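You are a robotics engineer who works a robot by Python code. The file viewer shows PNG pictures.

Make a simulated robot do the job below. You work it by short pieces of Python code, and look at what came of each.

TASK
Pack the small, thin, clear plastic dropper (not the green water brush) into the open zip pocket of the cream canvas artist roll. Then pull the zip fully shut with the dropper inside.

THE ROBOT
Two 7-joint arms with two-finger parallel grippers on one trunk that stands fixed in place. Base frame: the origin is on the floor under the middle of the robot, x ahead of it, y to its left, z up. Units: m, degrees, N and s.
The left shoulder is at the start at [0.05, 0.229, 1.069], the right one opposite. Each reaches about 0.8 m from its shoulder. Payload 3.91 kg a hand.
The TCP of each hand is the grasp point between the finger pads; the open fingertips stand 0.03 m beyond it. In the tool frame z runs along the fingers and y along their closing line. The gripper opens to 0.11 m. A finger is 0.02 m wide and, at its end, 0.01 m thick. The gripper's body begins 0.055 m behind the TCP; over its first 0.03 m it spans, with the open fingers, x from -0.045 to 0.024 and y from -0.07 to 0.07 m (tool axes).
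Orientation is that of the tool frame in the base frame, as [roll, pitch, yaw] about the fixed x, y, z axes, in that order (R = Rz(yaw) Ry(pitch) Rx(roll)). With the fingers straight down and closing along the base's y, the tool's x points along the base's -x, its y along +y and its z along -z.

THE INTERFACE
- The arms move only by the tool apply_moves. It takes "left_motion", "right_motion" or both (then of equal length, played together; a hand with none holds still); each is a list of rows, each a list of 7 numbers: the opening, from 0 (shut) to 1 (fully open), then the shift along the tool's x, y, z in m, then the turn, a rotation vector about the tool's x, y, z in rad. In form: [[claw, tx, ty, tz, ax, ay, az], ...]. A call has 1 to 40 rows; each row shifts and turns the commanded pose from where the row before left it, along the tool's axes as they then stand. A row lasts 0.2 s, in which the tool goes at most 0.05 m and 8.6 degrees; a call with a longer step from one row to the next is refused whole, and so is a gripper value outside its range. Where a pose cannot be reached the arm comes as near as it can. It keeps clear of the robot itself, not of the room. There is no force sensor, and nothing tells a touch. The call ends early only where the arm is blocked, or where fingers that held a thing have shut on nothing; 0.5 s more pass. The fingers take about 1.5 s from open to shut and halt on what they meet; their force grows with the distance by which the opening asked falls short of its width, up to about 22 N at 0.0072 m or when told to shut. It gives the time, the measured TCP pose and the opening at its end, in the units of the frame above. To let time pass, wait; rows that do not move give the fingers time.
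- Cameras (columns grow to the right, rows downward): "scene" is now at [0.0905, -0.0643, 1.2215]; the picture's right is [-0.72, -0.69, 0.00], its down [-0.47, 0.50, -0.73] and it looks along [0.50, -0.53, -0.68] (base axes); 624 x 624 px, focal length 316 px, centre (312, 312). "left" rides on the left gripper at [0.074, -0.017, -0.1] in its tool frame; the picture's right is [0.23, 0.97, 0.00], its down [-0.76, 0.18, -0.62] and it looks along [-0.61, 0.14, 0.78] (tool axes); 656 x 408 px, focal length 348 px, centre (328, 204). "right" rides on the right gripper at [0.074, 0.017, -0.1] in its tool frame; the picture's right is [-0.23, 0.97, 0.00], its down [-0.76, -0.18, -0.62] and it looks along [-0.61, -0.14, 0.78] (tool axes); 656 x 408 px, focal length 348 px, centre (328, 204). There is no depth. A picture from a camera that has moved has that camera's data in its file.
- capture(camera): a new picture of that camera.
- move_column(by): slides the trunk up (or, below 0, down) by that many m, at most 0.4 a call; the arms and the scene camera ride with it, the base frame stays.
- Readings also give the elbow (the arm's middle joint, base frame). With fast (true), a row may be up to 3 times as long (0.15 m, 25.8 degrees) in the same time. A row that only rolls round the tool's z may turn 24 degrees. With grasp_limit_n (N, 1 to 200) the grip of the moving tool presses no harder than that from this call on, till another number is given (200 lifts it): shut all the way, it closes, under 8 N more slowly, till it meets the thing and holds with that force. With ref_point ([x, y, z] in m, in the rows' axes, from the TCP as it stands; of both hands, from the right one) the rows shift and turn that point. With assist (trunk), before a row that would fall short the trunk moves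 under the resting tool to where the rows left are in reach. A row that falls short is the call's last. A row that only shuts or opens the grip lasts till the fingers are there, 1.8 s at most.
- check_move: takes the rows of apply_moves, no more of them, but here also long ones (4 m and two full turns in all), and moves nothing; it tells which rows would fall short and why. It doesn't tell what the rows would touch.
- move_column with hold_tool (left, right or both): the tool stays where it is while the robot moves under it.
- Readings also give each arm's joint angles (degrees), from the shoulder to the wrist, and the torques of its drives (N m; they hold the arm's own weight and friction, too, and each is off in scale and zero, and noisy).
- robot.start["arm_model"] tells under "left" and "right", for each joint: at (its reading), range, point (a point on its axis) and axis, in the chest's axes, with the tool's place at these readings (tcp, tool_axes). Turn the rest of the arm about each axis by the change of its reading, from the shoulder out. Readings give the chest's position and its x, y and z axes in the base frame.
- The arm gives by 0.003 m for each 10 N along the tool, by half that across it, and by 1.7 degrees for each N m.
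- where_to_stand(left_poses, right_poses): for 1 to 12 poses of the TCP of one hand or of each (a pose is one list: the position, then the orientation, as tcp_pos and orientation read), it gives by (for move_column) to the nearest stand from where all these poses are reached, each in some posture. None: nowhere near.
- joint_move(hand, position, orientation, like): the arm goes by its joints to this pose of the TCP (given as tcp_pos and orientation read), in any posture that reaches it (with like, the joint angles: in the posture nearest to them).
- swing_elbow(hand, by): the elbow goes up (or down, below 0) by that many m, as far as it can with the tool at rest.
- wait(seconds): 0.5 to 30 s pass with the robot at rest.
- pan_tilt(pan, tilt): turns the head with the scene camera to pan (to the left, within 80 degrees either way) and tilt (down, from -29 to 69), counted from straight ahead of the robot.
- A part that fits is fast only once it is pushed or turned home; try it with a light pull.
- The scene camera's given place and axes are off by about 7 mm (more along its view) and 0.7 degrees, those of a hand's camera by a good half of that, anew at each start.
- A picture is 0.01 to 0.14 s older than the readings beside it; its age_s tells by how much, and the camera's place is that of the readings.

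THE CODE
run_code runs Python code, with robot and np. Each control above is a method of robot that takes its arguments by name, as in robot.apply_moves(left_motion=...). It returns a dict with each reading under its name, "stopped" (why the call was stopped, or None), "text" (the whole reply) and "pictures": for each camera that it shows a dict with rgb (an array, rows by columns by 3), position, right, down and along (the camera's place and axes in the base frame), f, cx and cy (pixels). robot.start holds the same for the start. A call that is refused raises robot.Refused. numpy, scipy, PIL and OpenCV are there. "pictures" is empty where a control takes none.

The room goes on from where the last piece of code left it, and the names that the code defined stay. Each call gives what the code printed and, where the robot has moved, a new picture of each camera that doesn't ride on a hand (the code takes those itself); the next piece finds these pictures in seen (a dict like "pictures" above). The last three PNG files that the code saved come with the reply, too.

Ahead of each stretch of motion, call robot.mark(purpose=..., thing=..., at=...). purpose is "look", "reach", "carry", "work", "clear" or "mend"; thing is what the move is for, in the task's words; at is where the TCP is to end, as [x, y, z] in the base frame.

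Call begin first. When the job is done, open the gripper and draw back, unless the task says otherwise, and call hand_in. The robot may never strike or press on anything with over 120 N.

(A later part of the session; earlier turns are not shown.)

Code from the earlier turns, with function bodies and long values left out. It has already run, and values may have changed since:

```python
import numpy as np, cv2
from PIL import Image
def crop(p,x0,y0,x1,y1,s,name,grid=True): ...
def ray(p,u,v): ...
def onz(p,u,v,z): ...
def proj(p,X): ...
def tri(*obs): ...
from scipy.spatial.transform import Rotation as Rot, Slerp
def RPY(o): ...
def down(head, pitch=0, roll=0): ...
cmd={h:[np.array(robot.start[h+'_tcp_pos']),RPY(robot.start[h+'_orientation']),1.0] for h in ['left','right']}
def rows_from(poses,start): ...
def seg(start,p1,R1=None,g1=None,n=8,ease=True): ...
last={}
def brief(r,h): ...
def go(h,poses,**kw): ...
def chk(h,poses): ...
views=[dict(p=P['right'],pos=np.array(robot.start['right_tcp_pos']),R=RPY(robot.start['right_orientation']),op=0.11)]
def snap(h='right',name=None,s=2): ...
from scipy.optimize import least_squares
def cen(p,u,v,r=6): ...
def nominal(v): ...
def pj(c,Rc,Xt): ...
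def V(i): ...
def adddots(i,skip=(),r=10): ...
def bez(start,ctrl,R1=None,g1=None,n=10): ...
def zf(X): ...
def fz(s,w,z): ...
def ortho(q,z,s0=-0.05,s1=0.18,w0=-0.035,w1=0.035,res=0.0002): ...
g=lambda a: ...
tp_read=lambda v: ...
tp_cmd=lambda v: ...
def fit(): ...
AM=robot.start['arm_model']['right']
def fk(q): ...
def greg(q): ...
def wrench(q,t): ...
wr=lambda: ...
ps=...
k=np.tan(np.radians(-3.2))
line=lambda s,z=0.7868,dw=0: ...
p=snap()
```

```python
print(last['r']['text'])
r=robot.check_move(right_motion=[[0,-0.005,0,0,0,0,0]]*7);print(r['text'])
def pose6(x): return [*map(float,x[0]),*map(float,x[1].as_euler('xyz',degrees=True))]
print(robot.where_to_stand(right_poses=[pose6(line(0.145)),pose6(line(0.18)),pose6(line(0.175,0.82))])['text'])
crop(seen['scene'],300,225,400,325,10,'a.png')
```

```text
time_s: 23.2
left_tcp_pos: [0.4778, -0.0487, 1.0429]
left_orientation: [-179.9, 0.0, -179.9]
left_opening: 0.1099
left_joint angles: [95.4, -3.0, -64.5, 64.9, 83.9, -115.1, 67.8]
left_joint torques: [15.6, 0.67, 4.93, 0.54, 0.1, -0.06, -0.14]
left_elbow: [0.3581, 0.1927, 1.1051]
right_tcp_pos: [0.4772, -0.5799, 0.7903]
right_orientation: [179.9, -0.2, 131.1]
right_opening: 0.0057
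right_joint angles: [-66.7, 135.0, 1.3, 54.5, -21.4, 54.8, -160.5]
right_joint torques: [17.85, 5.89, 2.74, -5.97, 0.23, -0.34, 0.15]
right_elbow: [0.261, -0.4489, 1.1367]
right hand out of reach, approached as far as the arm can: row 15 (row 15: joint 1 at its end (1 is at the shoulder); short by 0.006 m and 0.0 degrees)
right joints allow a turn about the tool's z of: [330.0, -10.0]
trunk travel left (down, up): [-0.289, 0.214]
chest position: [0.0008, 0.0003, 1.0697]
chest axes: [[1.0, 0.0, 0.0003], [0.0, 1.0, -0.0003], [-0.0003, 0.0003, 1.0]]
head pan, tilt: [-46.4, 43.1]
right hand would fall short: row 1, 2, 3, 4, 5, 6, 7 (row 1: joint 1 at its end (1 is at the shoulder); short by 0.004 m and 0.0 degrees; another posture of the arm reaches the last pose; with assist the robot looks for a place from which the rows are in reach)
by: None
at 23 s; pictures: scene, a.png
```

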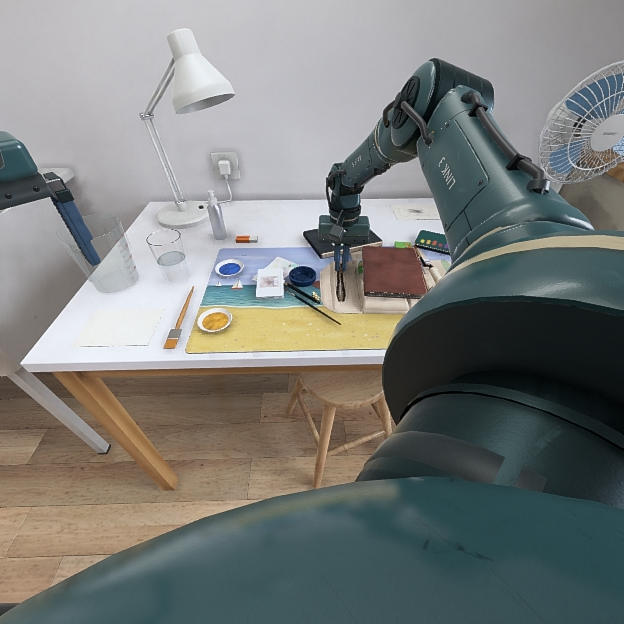

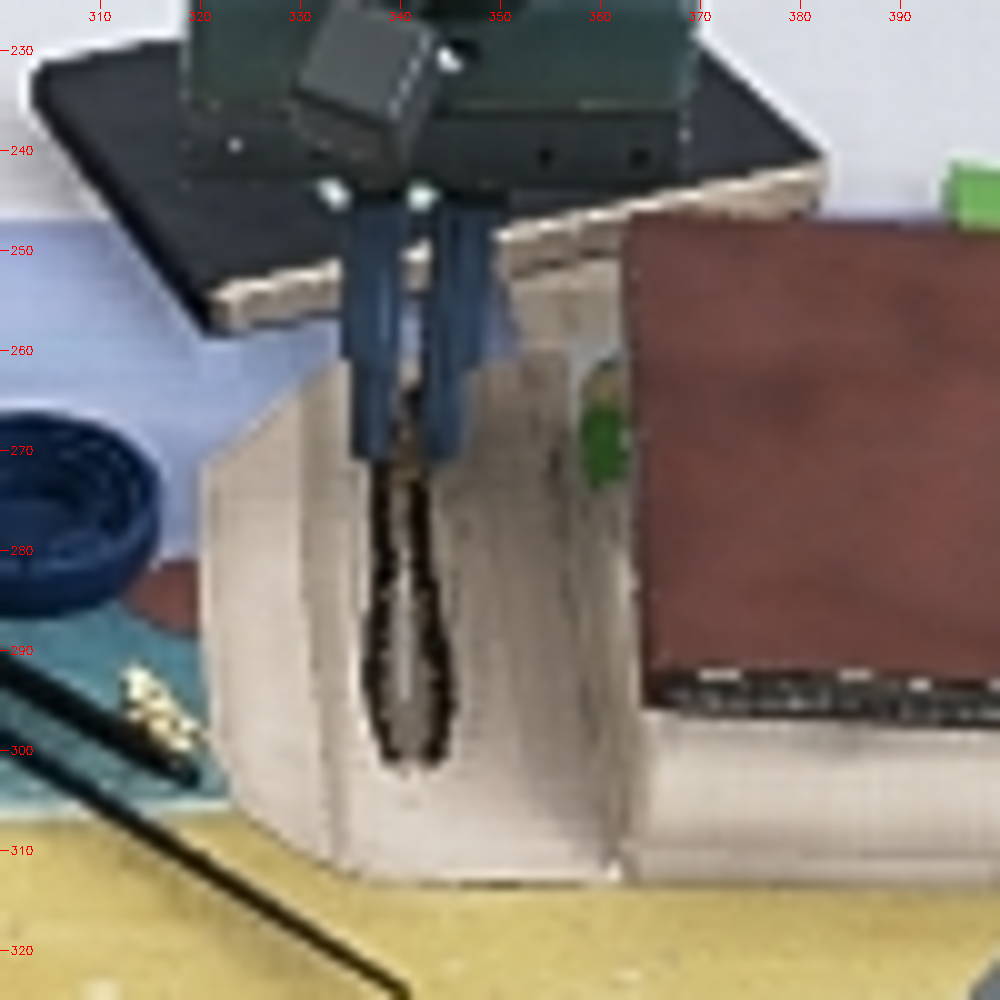

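```python
for s in (0.165,0.17,0.175):
    print(s,robot.where_to_stand(right_poses=[pose6(line(0.145)),pose6(line(s))])['text'])
def fkR(q):
    pts,ax,tcp=fk(q);R=Rot.identity()
    for i in range(7): R=R*Rot.from_rotvec(np.array(AM['axis'][i])*np.radians(q[i]-AM['at'][i]))
    return tcp,R*Rot.from_matrix(np.array(AM['tool_axes']).T),pts
qn=np.array(last['r']['right_joint angles']);rg=np.array(AM['range'])
print(fkR(qn)[0]+[0,0,1.069],fkR(qn)[1].as_euler('xyz',degrees=True))
def ik(x,cz,q0):
    def f(q):
        t,R,_=fkR(q);return np.r_[(t+[0,0,cz]-x[0])*1000,(R.inv()*x[1]).as_rotvec()*300,(q-q0)*0.01]
    s=least_squares(f,np.clip(q0,rg[:,0]+.1,rg[:,1]-.1),bounds=(rg[:,0],rg[:,1]));return s.x,np.linalg.norm(s.fun[:3])
for d in (0,0.03,0.05,0.08,0.1):
    q,e=ik(line(0.145),1.069-d,qn);q2,e2=ik(line(0.176),1.069-d,q);print(d,q.round(),q2.round(),round(e2,2))
```

```text
0.165 by: -0.1
0.17 by: -0.1
0.175 by: None
[ 0.4782 -0.5779  0.7888] [179.9009  -0.2977 131.1446]
0 [ -66.  135.    0.   56.  -21.   53. -160.] [ -66.  135.    0.   53.  -20.   54. -162.] 21.51
0.03 [ -61.  135.   -1.   57.  -22.   57. -159.] [ -66.  136.    0.   48.  -19.   60. -163.] 10.48
0.05 [ -58.  136.   -2.   57.  -23.   58. -159.] [ -66.  136.    0.   45.  -18.   64. -164.] 4.33
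0.08 [ -54.  136.   -4.   58.  -24.   61. -159.] [ -64.  136.    1.   42.  -20.   68. -163.] 0.0
0.1 [ -51.  137.   -5.   58.  -24.   63. -159.] [ -61.  137.   -0.   42.  -20.   70. -163.] 0.0
at 23 s; pictures: scene
```

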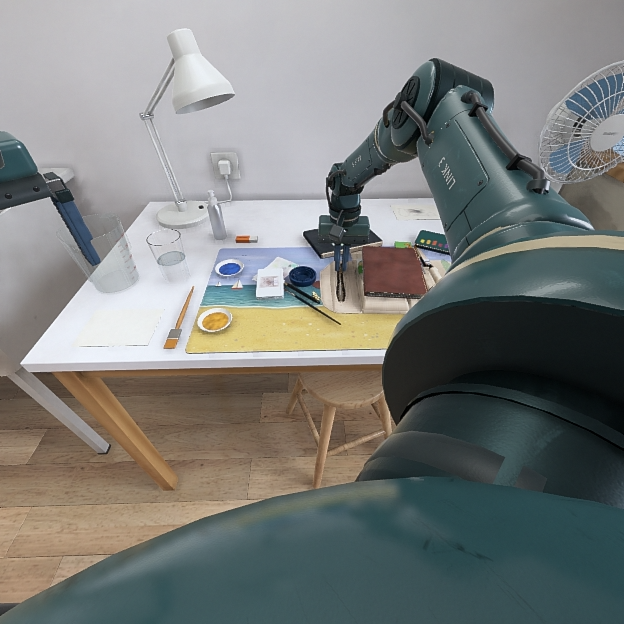

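```python
r=robot.move_column(by=-0.09,hold_tool='right');last['r']=r;print(r['text']);print(zf(r['right_tcp_pos']));wr()
p=snap()
r=robot.check_move(right_motion=[[0,-0.005,0,0,0,0,0]]*7);print(r['text'])
Image.fromarray(np.vstack([ortho(V(i),0.7585,s0=-0.02,s1=0.21,w0=-0.05,w1=0.05) for i in (-2,-1)])).save('b.png')
```

```text
time_s: 25.0
left_tcp_pos: [0.4777, -0.05, 0.9528]
left_orientation: [-179.9, 0.0, -179.9]
left_opening: 0.1099
left_joint angles: [95.4, -3.0, -64.5, 64.9, 84.1, -115.1, 67.9]
left_joint torques: [15.9, 0.29, 5.09, 0.58, 0.17, 0.07, -0.02]
left_elbow: [0.3569, 0.1935, 1.0182]
right_tcp_pos: [0.4774, -0.58, 0.7903]
right_orientation: [179.9, -0.1, 131.1]
right_opening: 0.0057
right_joint angles: [-52.2, 136.3, -4.4, 57.9, -23.8, 62.8, -158.9]
right_joint torques: [17.67, 8.74, 2.93, -6.49, 0.25, -0.23, 0.06]
right_elbow: [0.2363, -0.4461, 1.1002]
trunk travel left (down, up): [-0.199, 0.304]
chest position: [-0.0003, -0.0001, 0.9776]
chest axes: [[1.0, 0.0, 0.0002], [0.0, 1.0, -0.0003], [-0.0002, 0.0003, 1.0]]
head pan, tilt: [-46.4, 43.1]
[ 0.1456 -0.0087  0.7903]
force on the thing s,w,z, Mz [ 0.2298  2.1498 -2.5586 -0.017 ] res [ 0.5856 -0.2888  0.538   0.7182 -0.0325 -0.0095  0.0215]
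view 14
every row is in reach
at 25 s; pictures: scene, right.png, b.png
```

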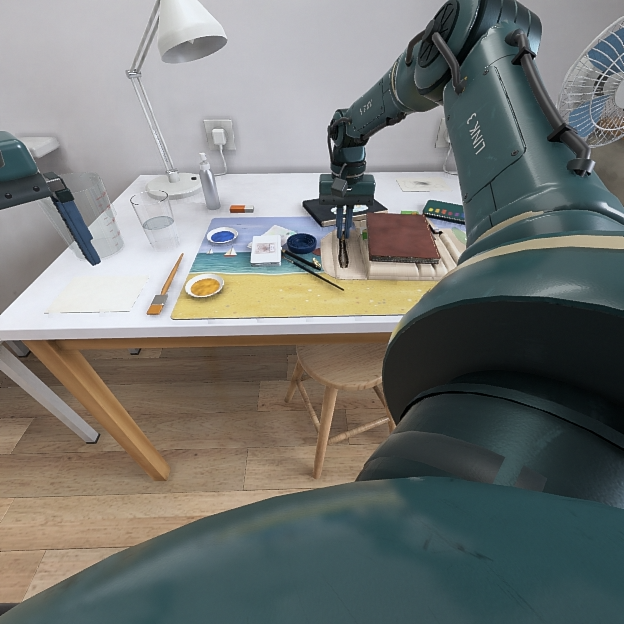

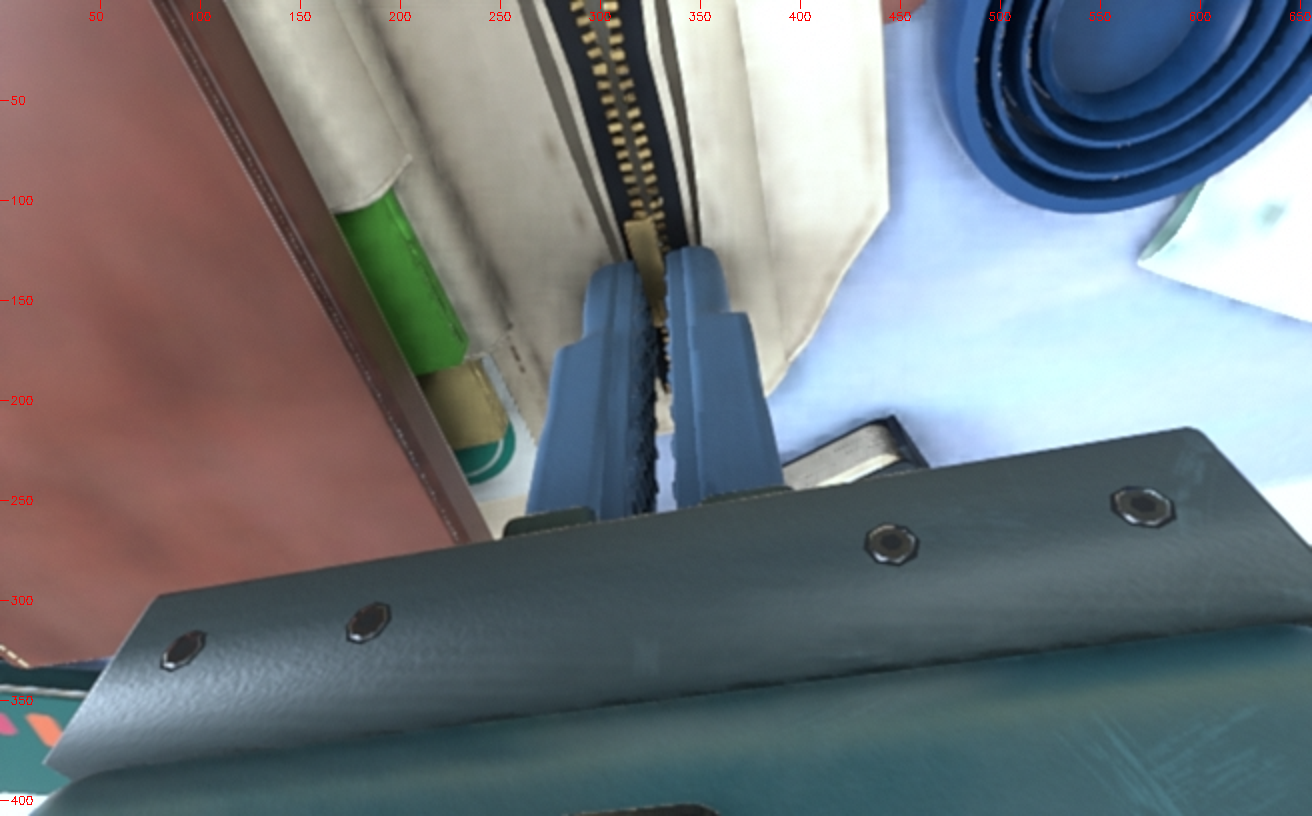

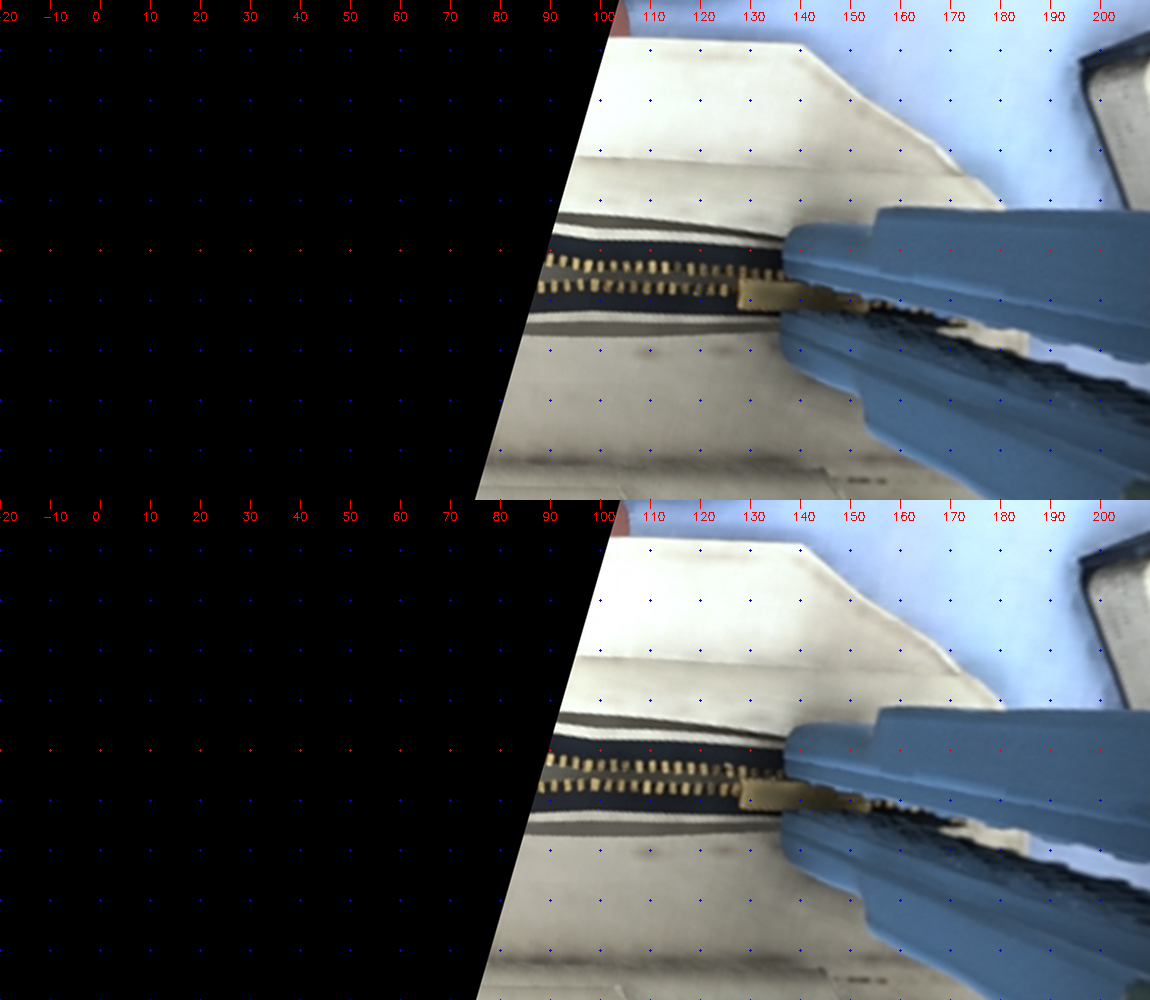

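```python
cmd['right']=[fz(0.1455,-0.0078,0.7885),down(-49.2),0.0]
go('right',[line(s,z=z,dw=-0.0006) for s,z in [(0.148,0.787),(0.153,0.786),(0.158,0.786),(0.162,0.786),(0.165,0.786),(0.167,0.786)]])
print(zf(last['r']['right_tcp_pos']));wr()
p=snap()
Image.fromarray(np.vstack([ortho(V(i),0.7585,s0=0.08,s1=0.21,w0=-0.035,w1=0.025,res=0.00012) for i in (-2,-1)])).save('b.png')
crop(robot.capture(camera='scene')['pictures']['scene'],305,205,385,290,12,'a.png')
```

```text
right t 26.6 stopped None pos [0.4887, -0.59, 0.7889] ori [179.8, -0.5, 131.1] open 0.0057 
 q [-58.4, 133.4, 5.3, 48.9, -29.2, 68.5, -158.8] 
 tq [15.52, 6.12, 2.25, -7.98, -0.51, -1.76, 0.07] elbow [0.2428, -0.4506, 1.0764] chest [-0.002, 0.0012, 0.9803]
 cmd [ 0.4918 -0.5958  0.786 ] [180.    0.  130.8]
[ 0.1607 -0.0075  0.7889]
force on the thing s,w,z, Mz [ 8.0227  0.6839 -9.1195 -0.0376] res [-0.0876 -0.4351  0.9239  0.0545 -0.0241  0.0037  0.0111]
view 15
at 27 s; pictures: scene, right.png, b.png, a.png
```

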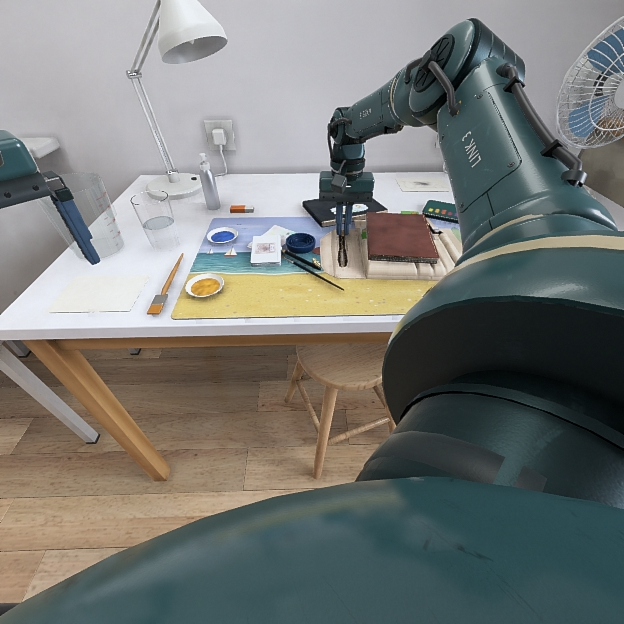

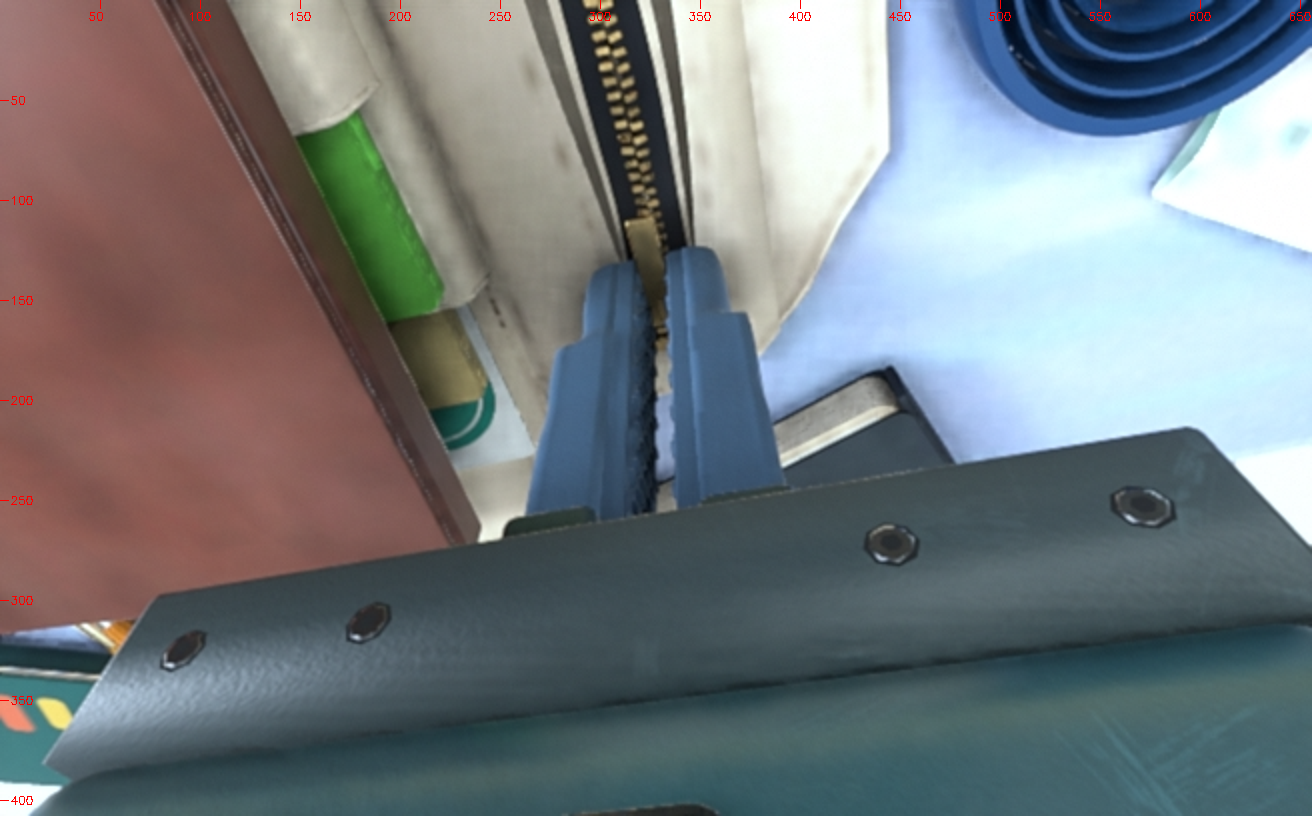

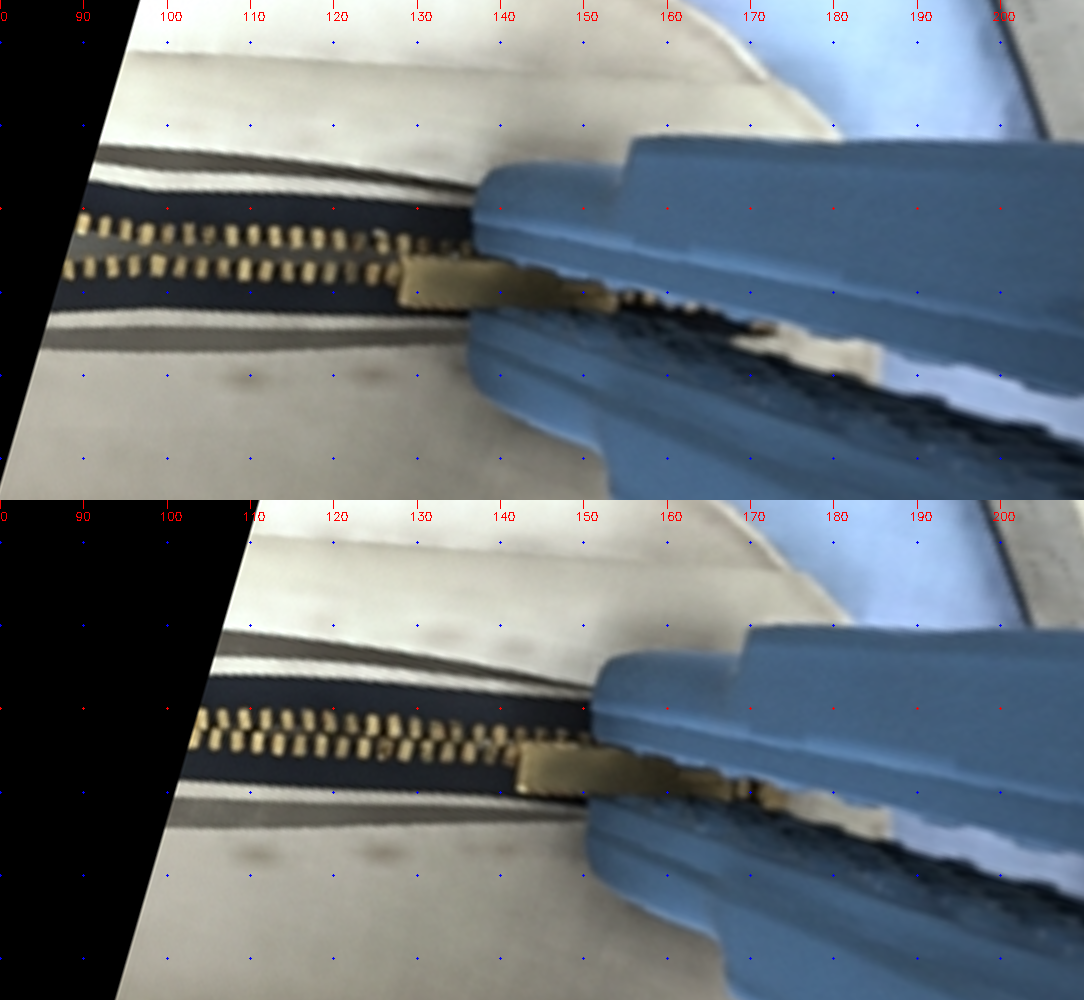

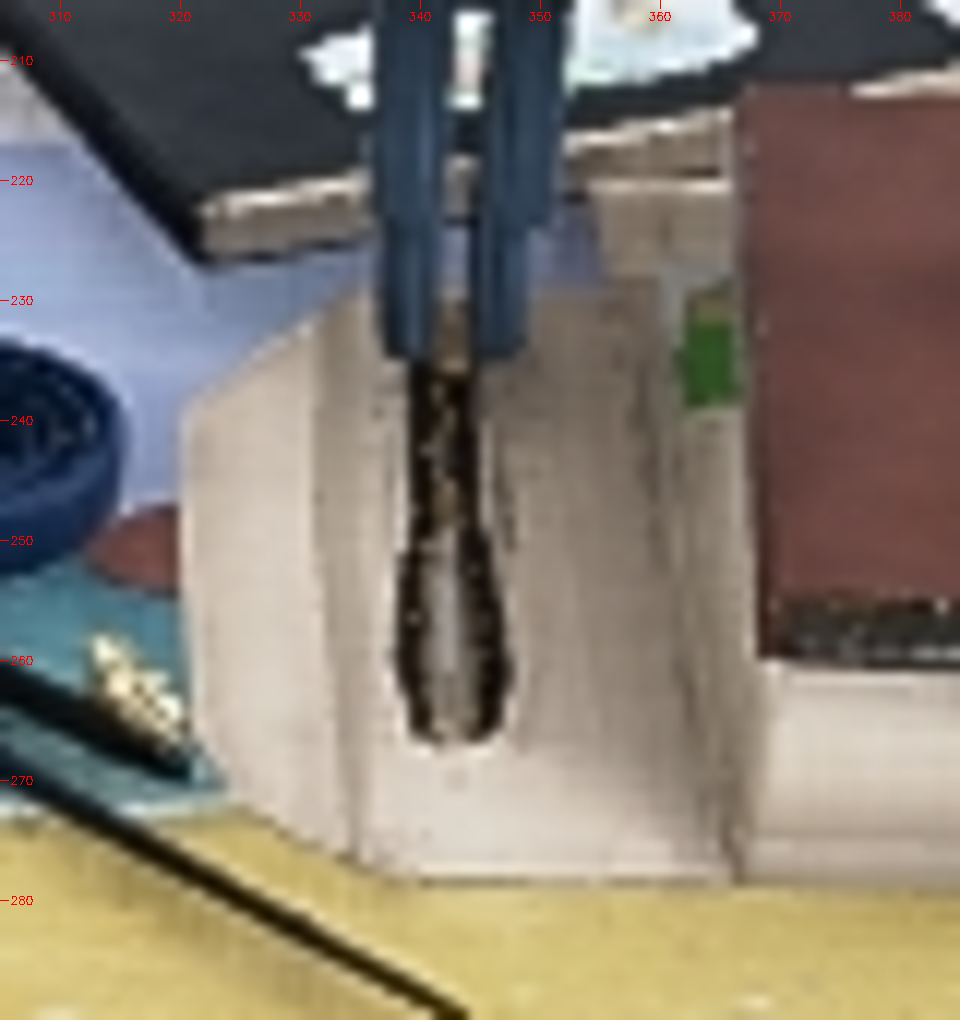

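```python
ims=[robot.capture(camera='right')['pictures']['right']['rgb'].astype(float) for _ in range(6)]
pa=dict(p);pa['rgb']=(255*(np.mean(ims,0)/255)**0.7).astype('u1')
crop(pa,295,95,365,205,10,'a.png')
crop(views[12]['p'],295,95,365,165,12,'b.png')
crop(views[1]['p'],50,220,90,265,20,'c.png')
```

```text
at 27 s; pictures: a.png, b.png, c.png
```

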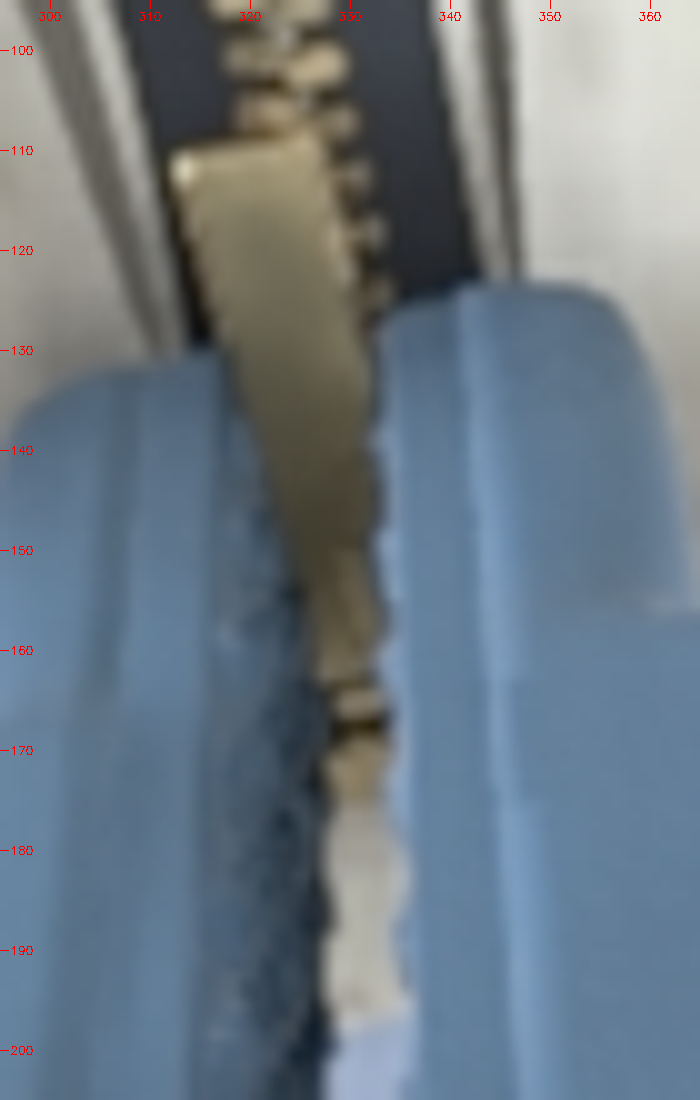

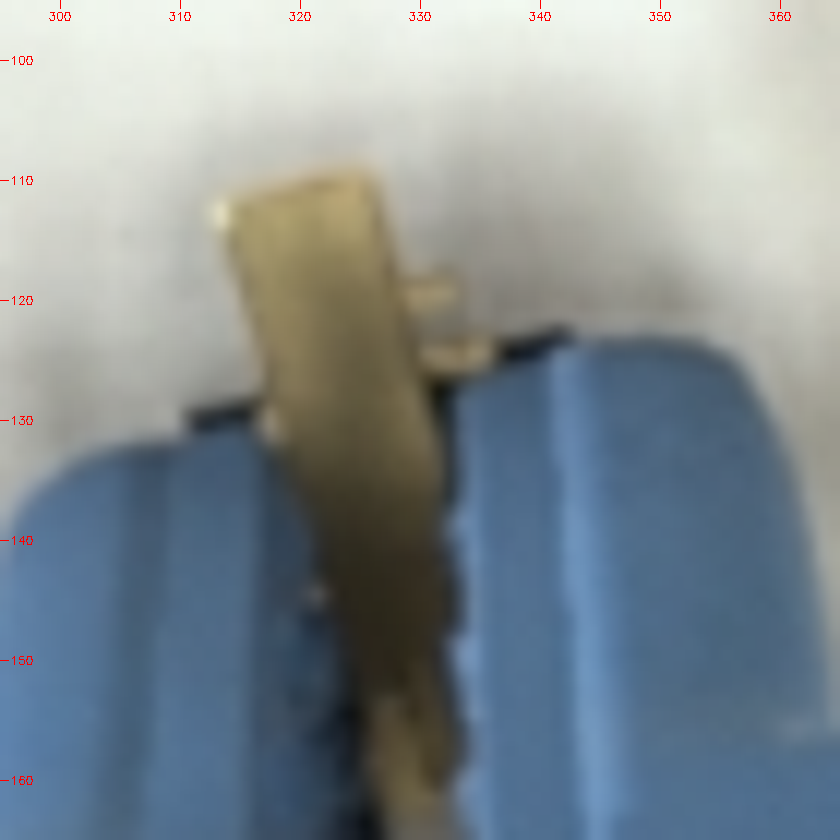

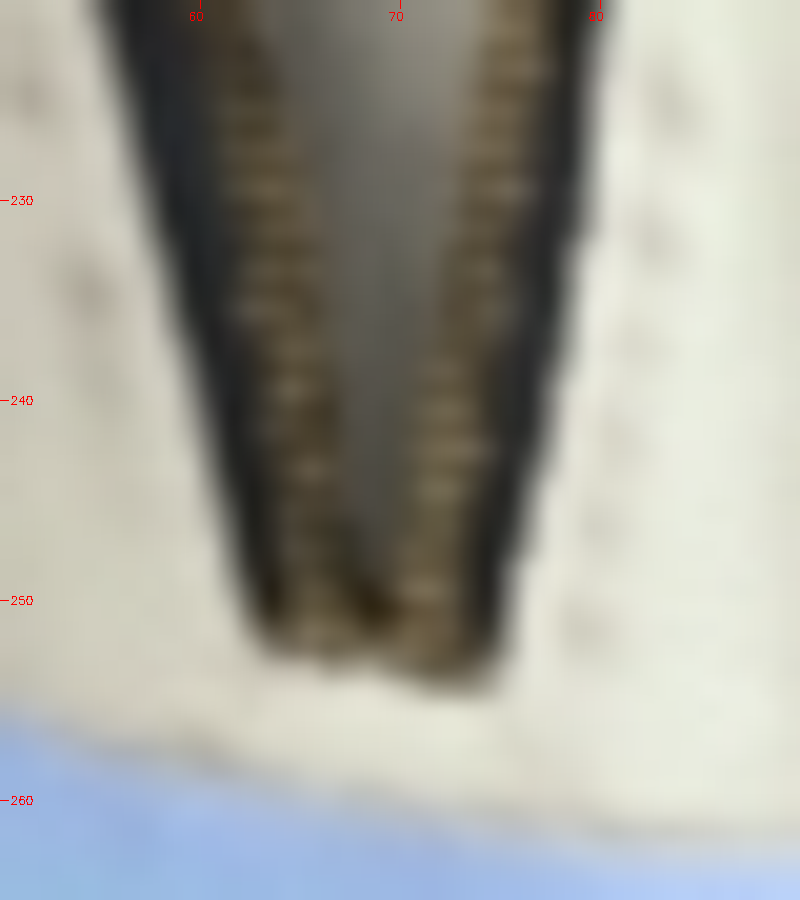

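```python
robot.mark(purpose='work',thing='zip',at=[float(x) for x in line(0.16,0.79)[0]])
a=line(0.162,0.7895,-0.0003);b=list(a);b[2]=0.125
c=line(0.154,0.7901,-0.0003);c[2]=0.125
go('right',[a,b]+seg(b,*c,n=2))
print(zf(last['r']['right_tcp_pos']));wr()
p=snap()
crop(p,280,90,380,210,8,'a.png')
Image.fromarray(np.vstack([ortho(V(-1),z,s0=0.10,s1=0.21,w0=-0.03,w1=0.015,res=0.0001) for z in (0.7585,0.762)])).save('b.png')
```

```text
right t 27.9 stopped None pos [0.4816, -0.5841, 0.789] ori [179.8, 0.1, 131.0] open 0.0133 
 q [-53.7, 132.9, 2.9, 55.3, -31.2, 65.3, -156.4] 
 tq [17.7, 7.56, 3.19, -6.71, -0.06, -0.01, 0.03] elbow [0.2311, -0.4539, 1.0879] chest [0.0004, 0.0007, 0.978]
 cmd [ 0.4835 -0.5858  0.7901] [180.    0.  130.8]
[ 0.1515 -0.0085  0.789 ]
force on the thing s,w,z, Mz [-0.2029  0.2915 -1.4104 -0.0016] res [ 0.5367 -1.0114  0.7499  0.4305 -0.0191 -0.0044  0.0067]
view 16
at 28 s; pictures: scene, right.png, a.png, b.png
```

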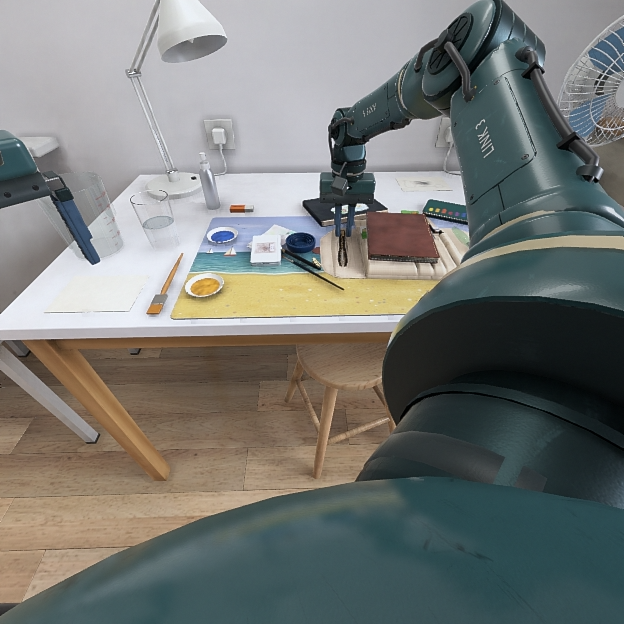

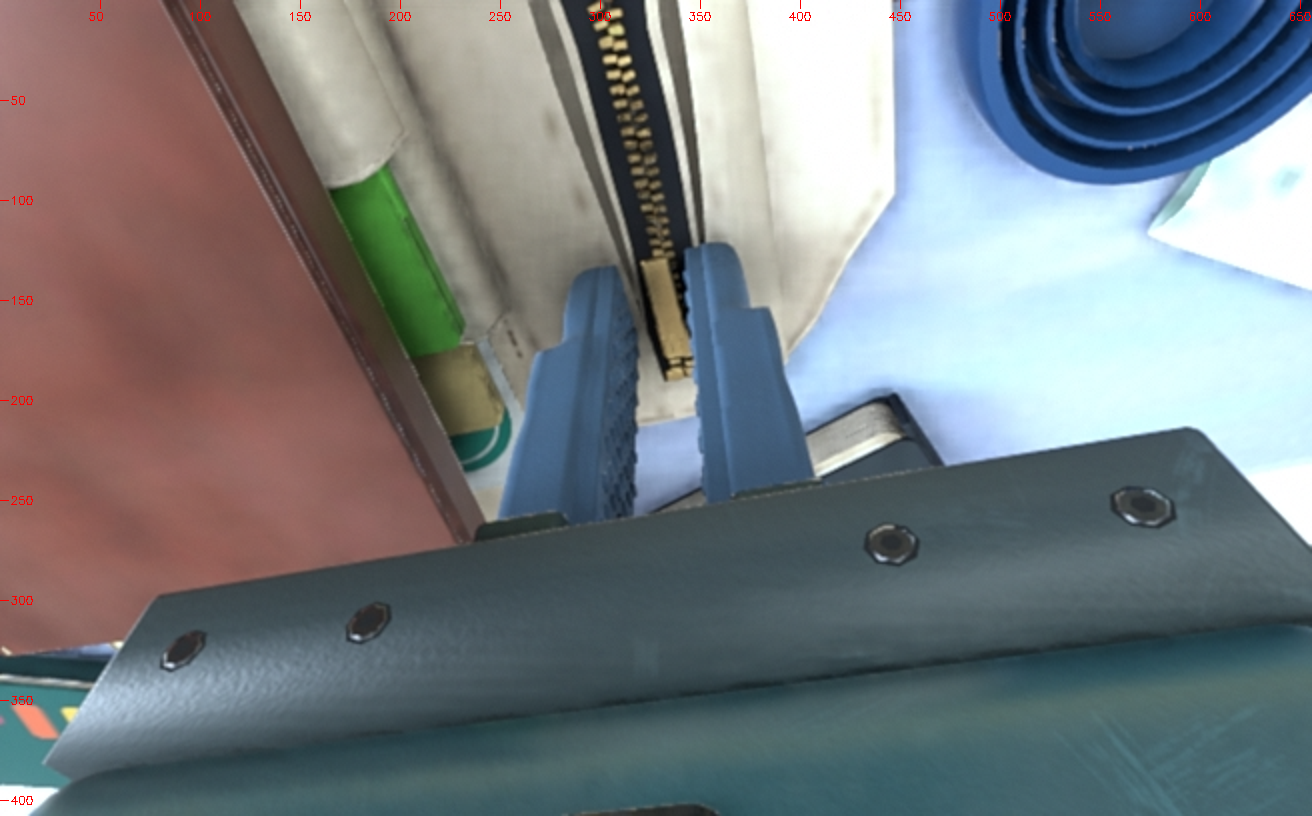

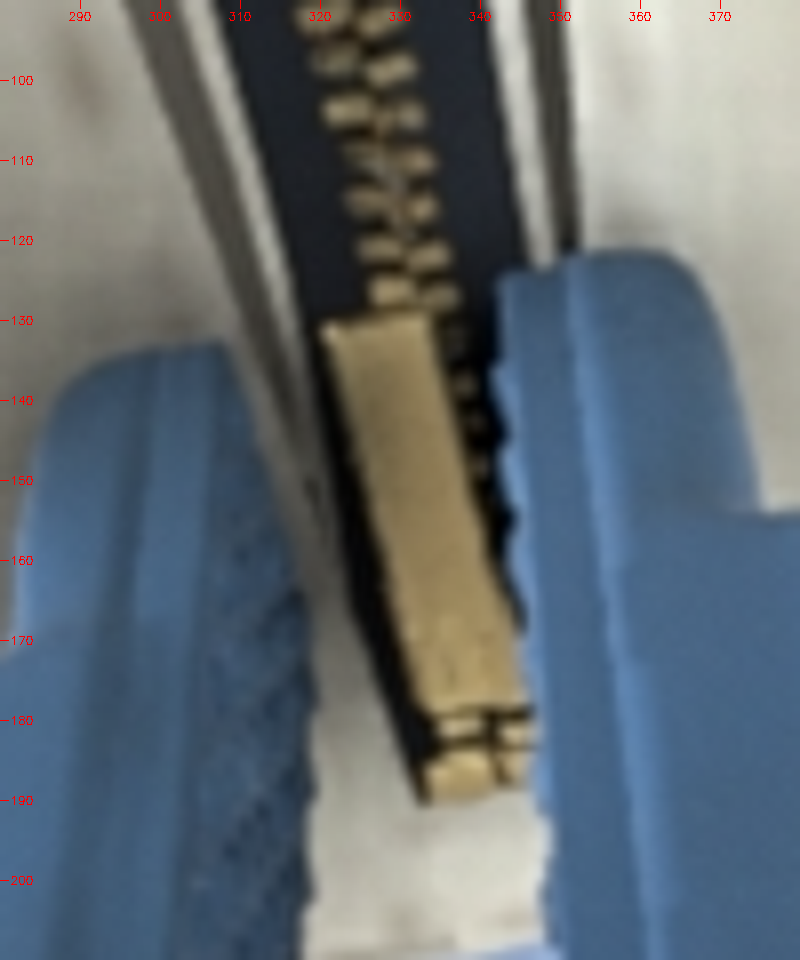

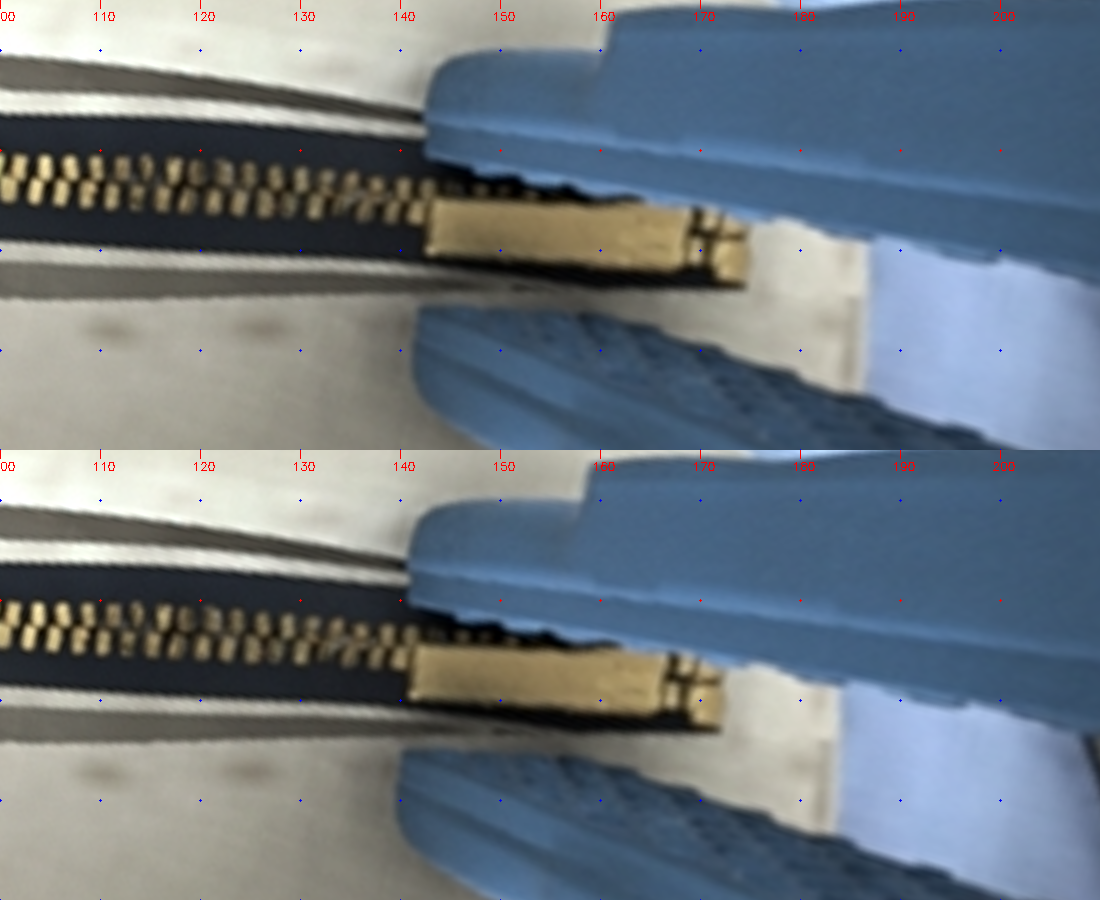

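```python
cmd['right']=[fz(0.1518,-0.0085,0.7892),down(-49.2),0.125]
a=line(0.153,0.7900,0.0006);a[2]=0.125
ps=[a]+[line(s,z,0.0004) for s,z in [(0.153,0.790),(0.153,0.7875),(0.155,0.7858),(0.158,0.7858),(0.160,0.7858)]]
ps[1]=[a[0],a[1],0.0]
go('right',ps)
print(zf(last['r']['right_tcp_pos']));wr()
p=snap()
crop(p,280,90,380,210,8,'a.png')
Image.fromarray(np.vstack([ortho(V(i),0.7585,s0=0.10,s1=0.21,w0=-0.03,w1=0.025,res=0.0001) for i in (-2,-1)])).save('b.png')
```

```text
right t 29.6 stopped None pos [0.4857, -0.5862, 0.79] ori [180.0, -0.5, 130.8] open 0.0053 
 q [-56.9, 133.3, 4.6, 51.2, -30.0, 67.6, -157.7] 
 tq [15.52, 7.8, 3.06, -8.95, -0.44, -1.82, -0.12] elbow [0.2399, -0.4546, 1.0808] chest [-0.0022, 0.0006, 0.9784]
 cmd [ 0.4879 -0.5898  0.7858] [180.    0.  130.8]
[ 0.1559 -0.007   0.79  ]
force on the thing s,w,z, Mz [ 8.1192  1.5652 -7.303   0.1535] res [-0.9215  0.1252  0.9785 -0.6229 -0.0223  0.0167  0.0117]
view 17
at 30 s; pictures: scene, right.png, a.png, b.png
```

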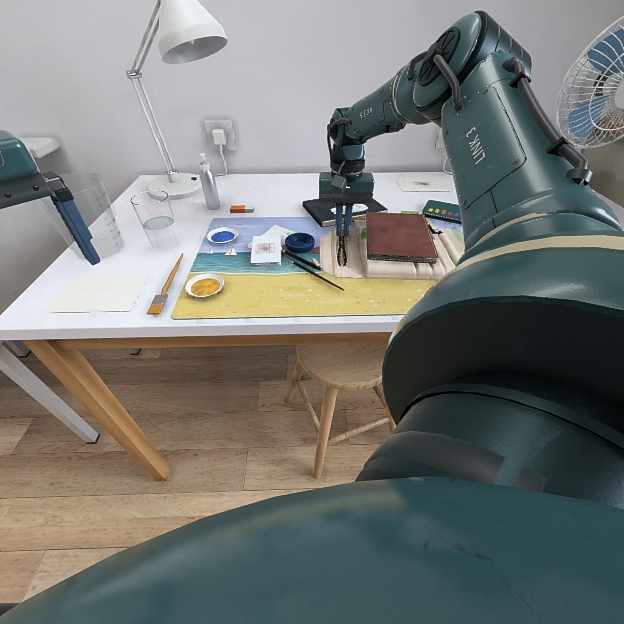

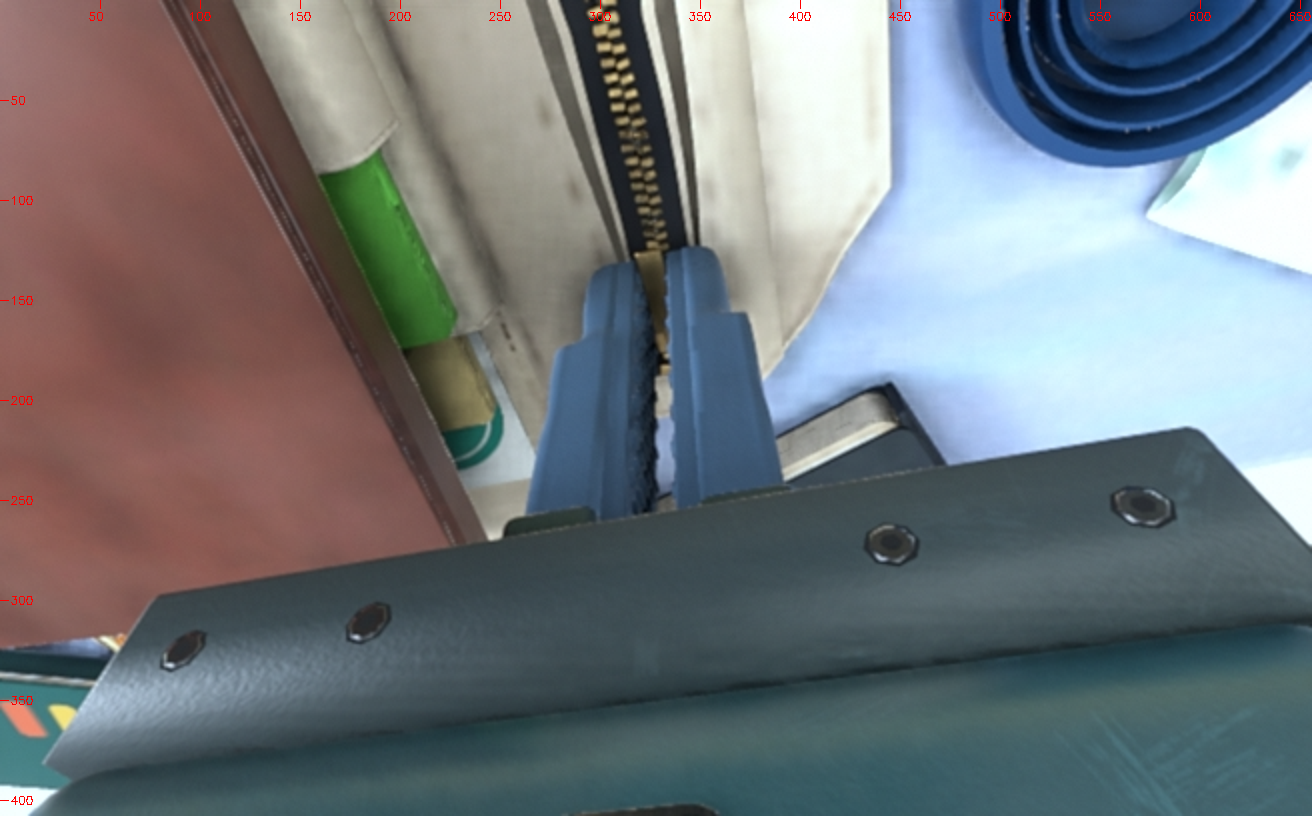

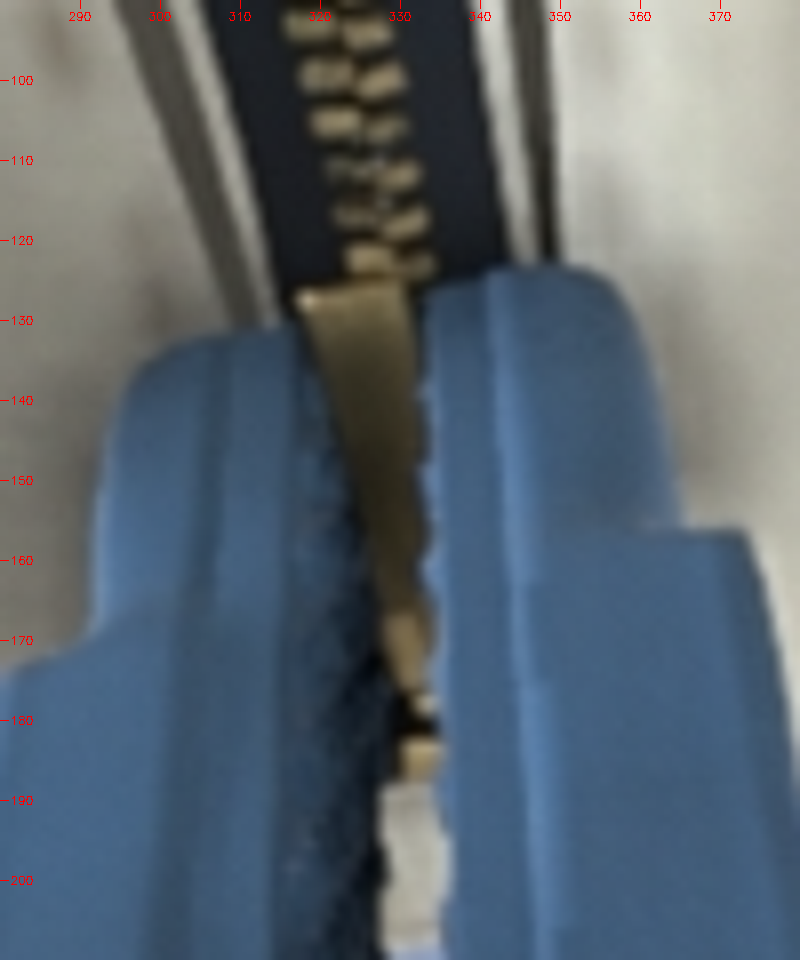

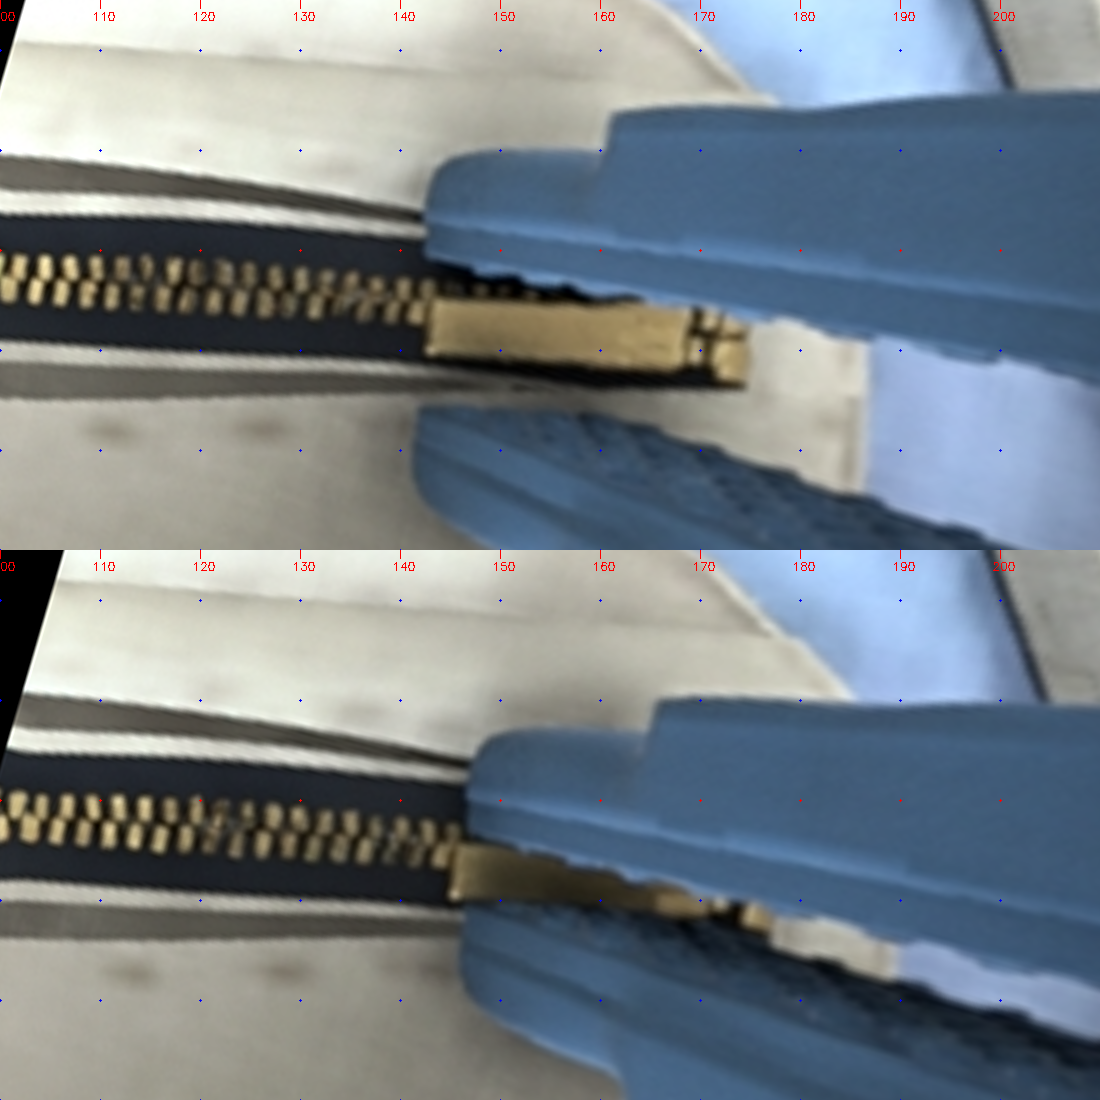

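```python
end=fz(0.075,-0.003,0.885)
robot.mark(purpose='clear',thing='zip',at=[float(x) for x in end])
a=line(0.1565,0.7895,0.0008);b=list(a);b[2]=0.13
ps=[a,b]+bez(b,[fz(0.154,-0.007,0.83),fz(0.12,-0.005,0.87),end],g1=0.6,n=7)
chk('right',ps)
go('right',ps)
p=snap()
Image.fromarray(ortho(V(-1),0.7585,s0=-0.02,s1=0.20,w0=-0.04,w1=0.04,res=0.00017)).save('b.png')
crop(p,280,0,420,230,5,'a.png')
```

```text
every row is in reach
right t 32.0 stopped None pos [0.4334, -0.5266, 0.8846] ori [179.8, 0.1, 131.0] open 0.0657 
 q [-23.6, 131.2, -2.7, 79.9, -44.8, 71.1, -140.8] 
 tq [13.36, 11.26, 5.78, -6.31, 0.01, 0.08, 0.01] elbow [0.149, -0.4636, 1.1594] chest [-0.0011, -0.0004, 0.9796]
 cmd [ 0.4324 -0.5252  0.885 ] [180.    0.  130.8]
view 18
at 32 s; pictures: scene, right.png, b.png, a.png
```

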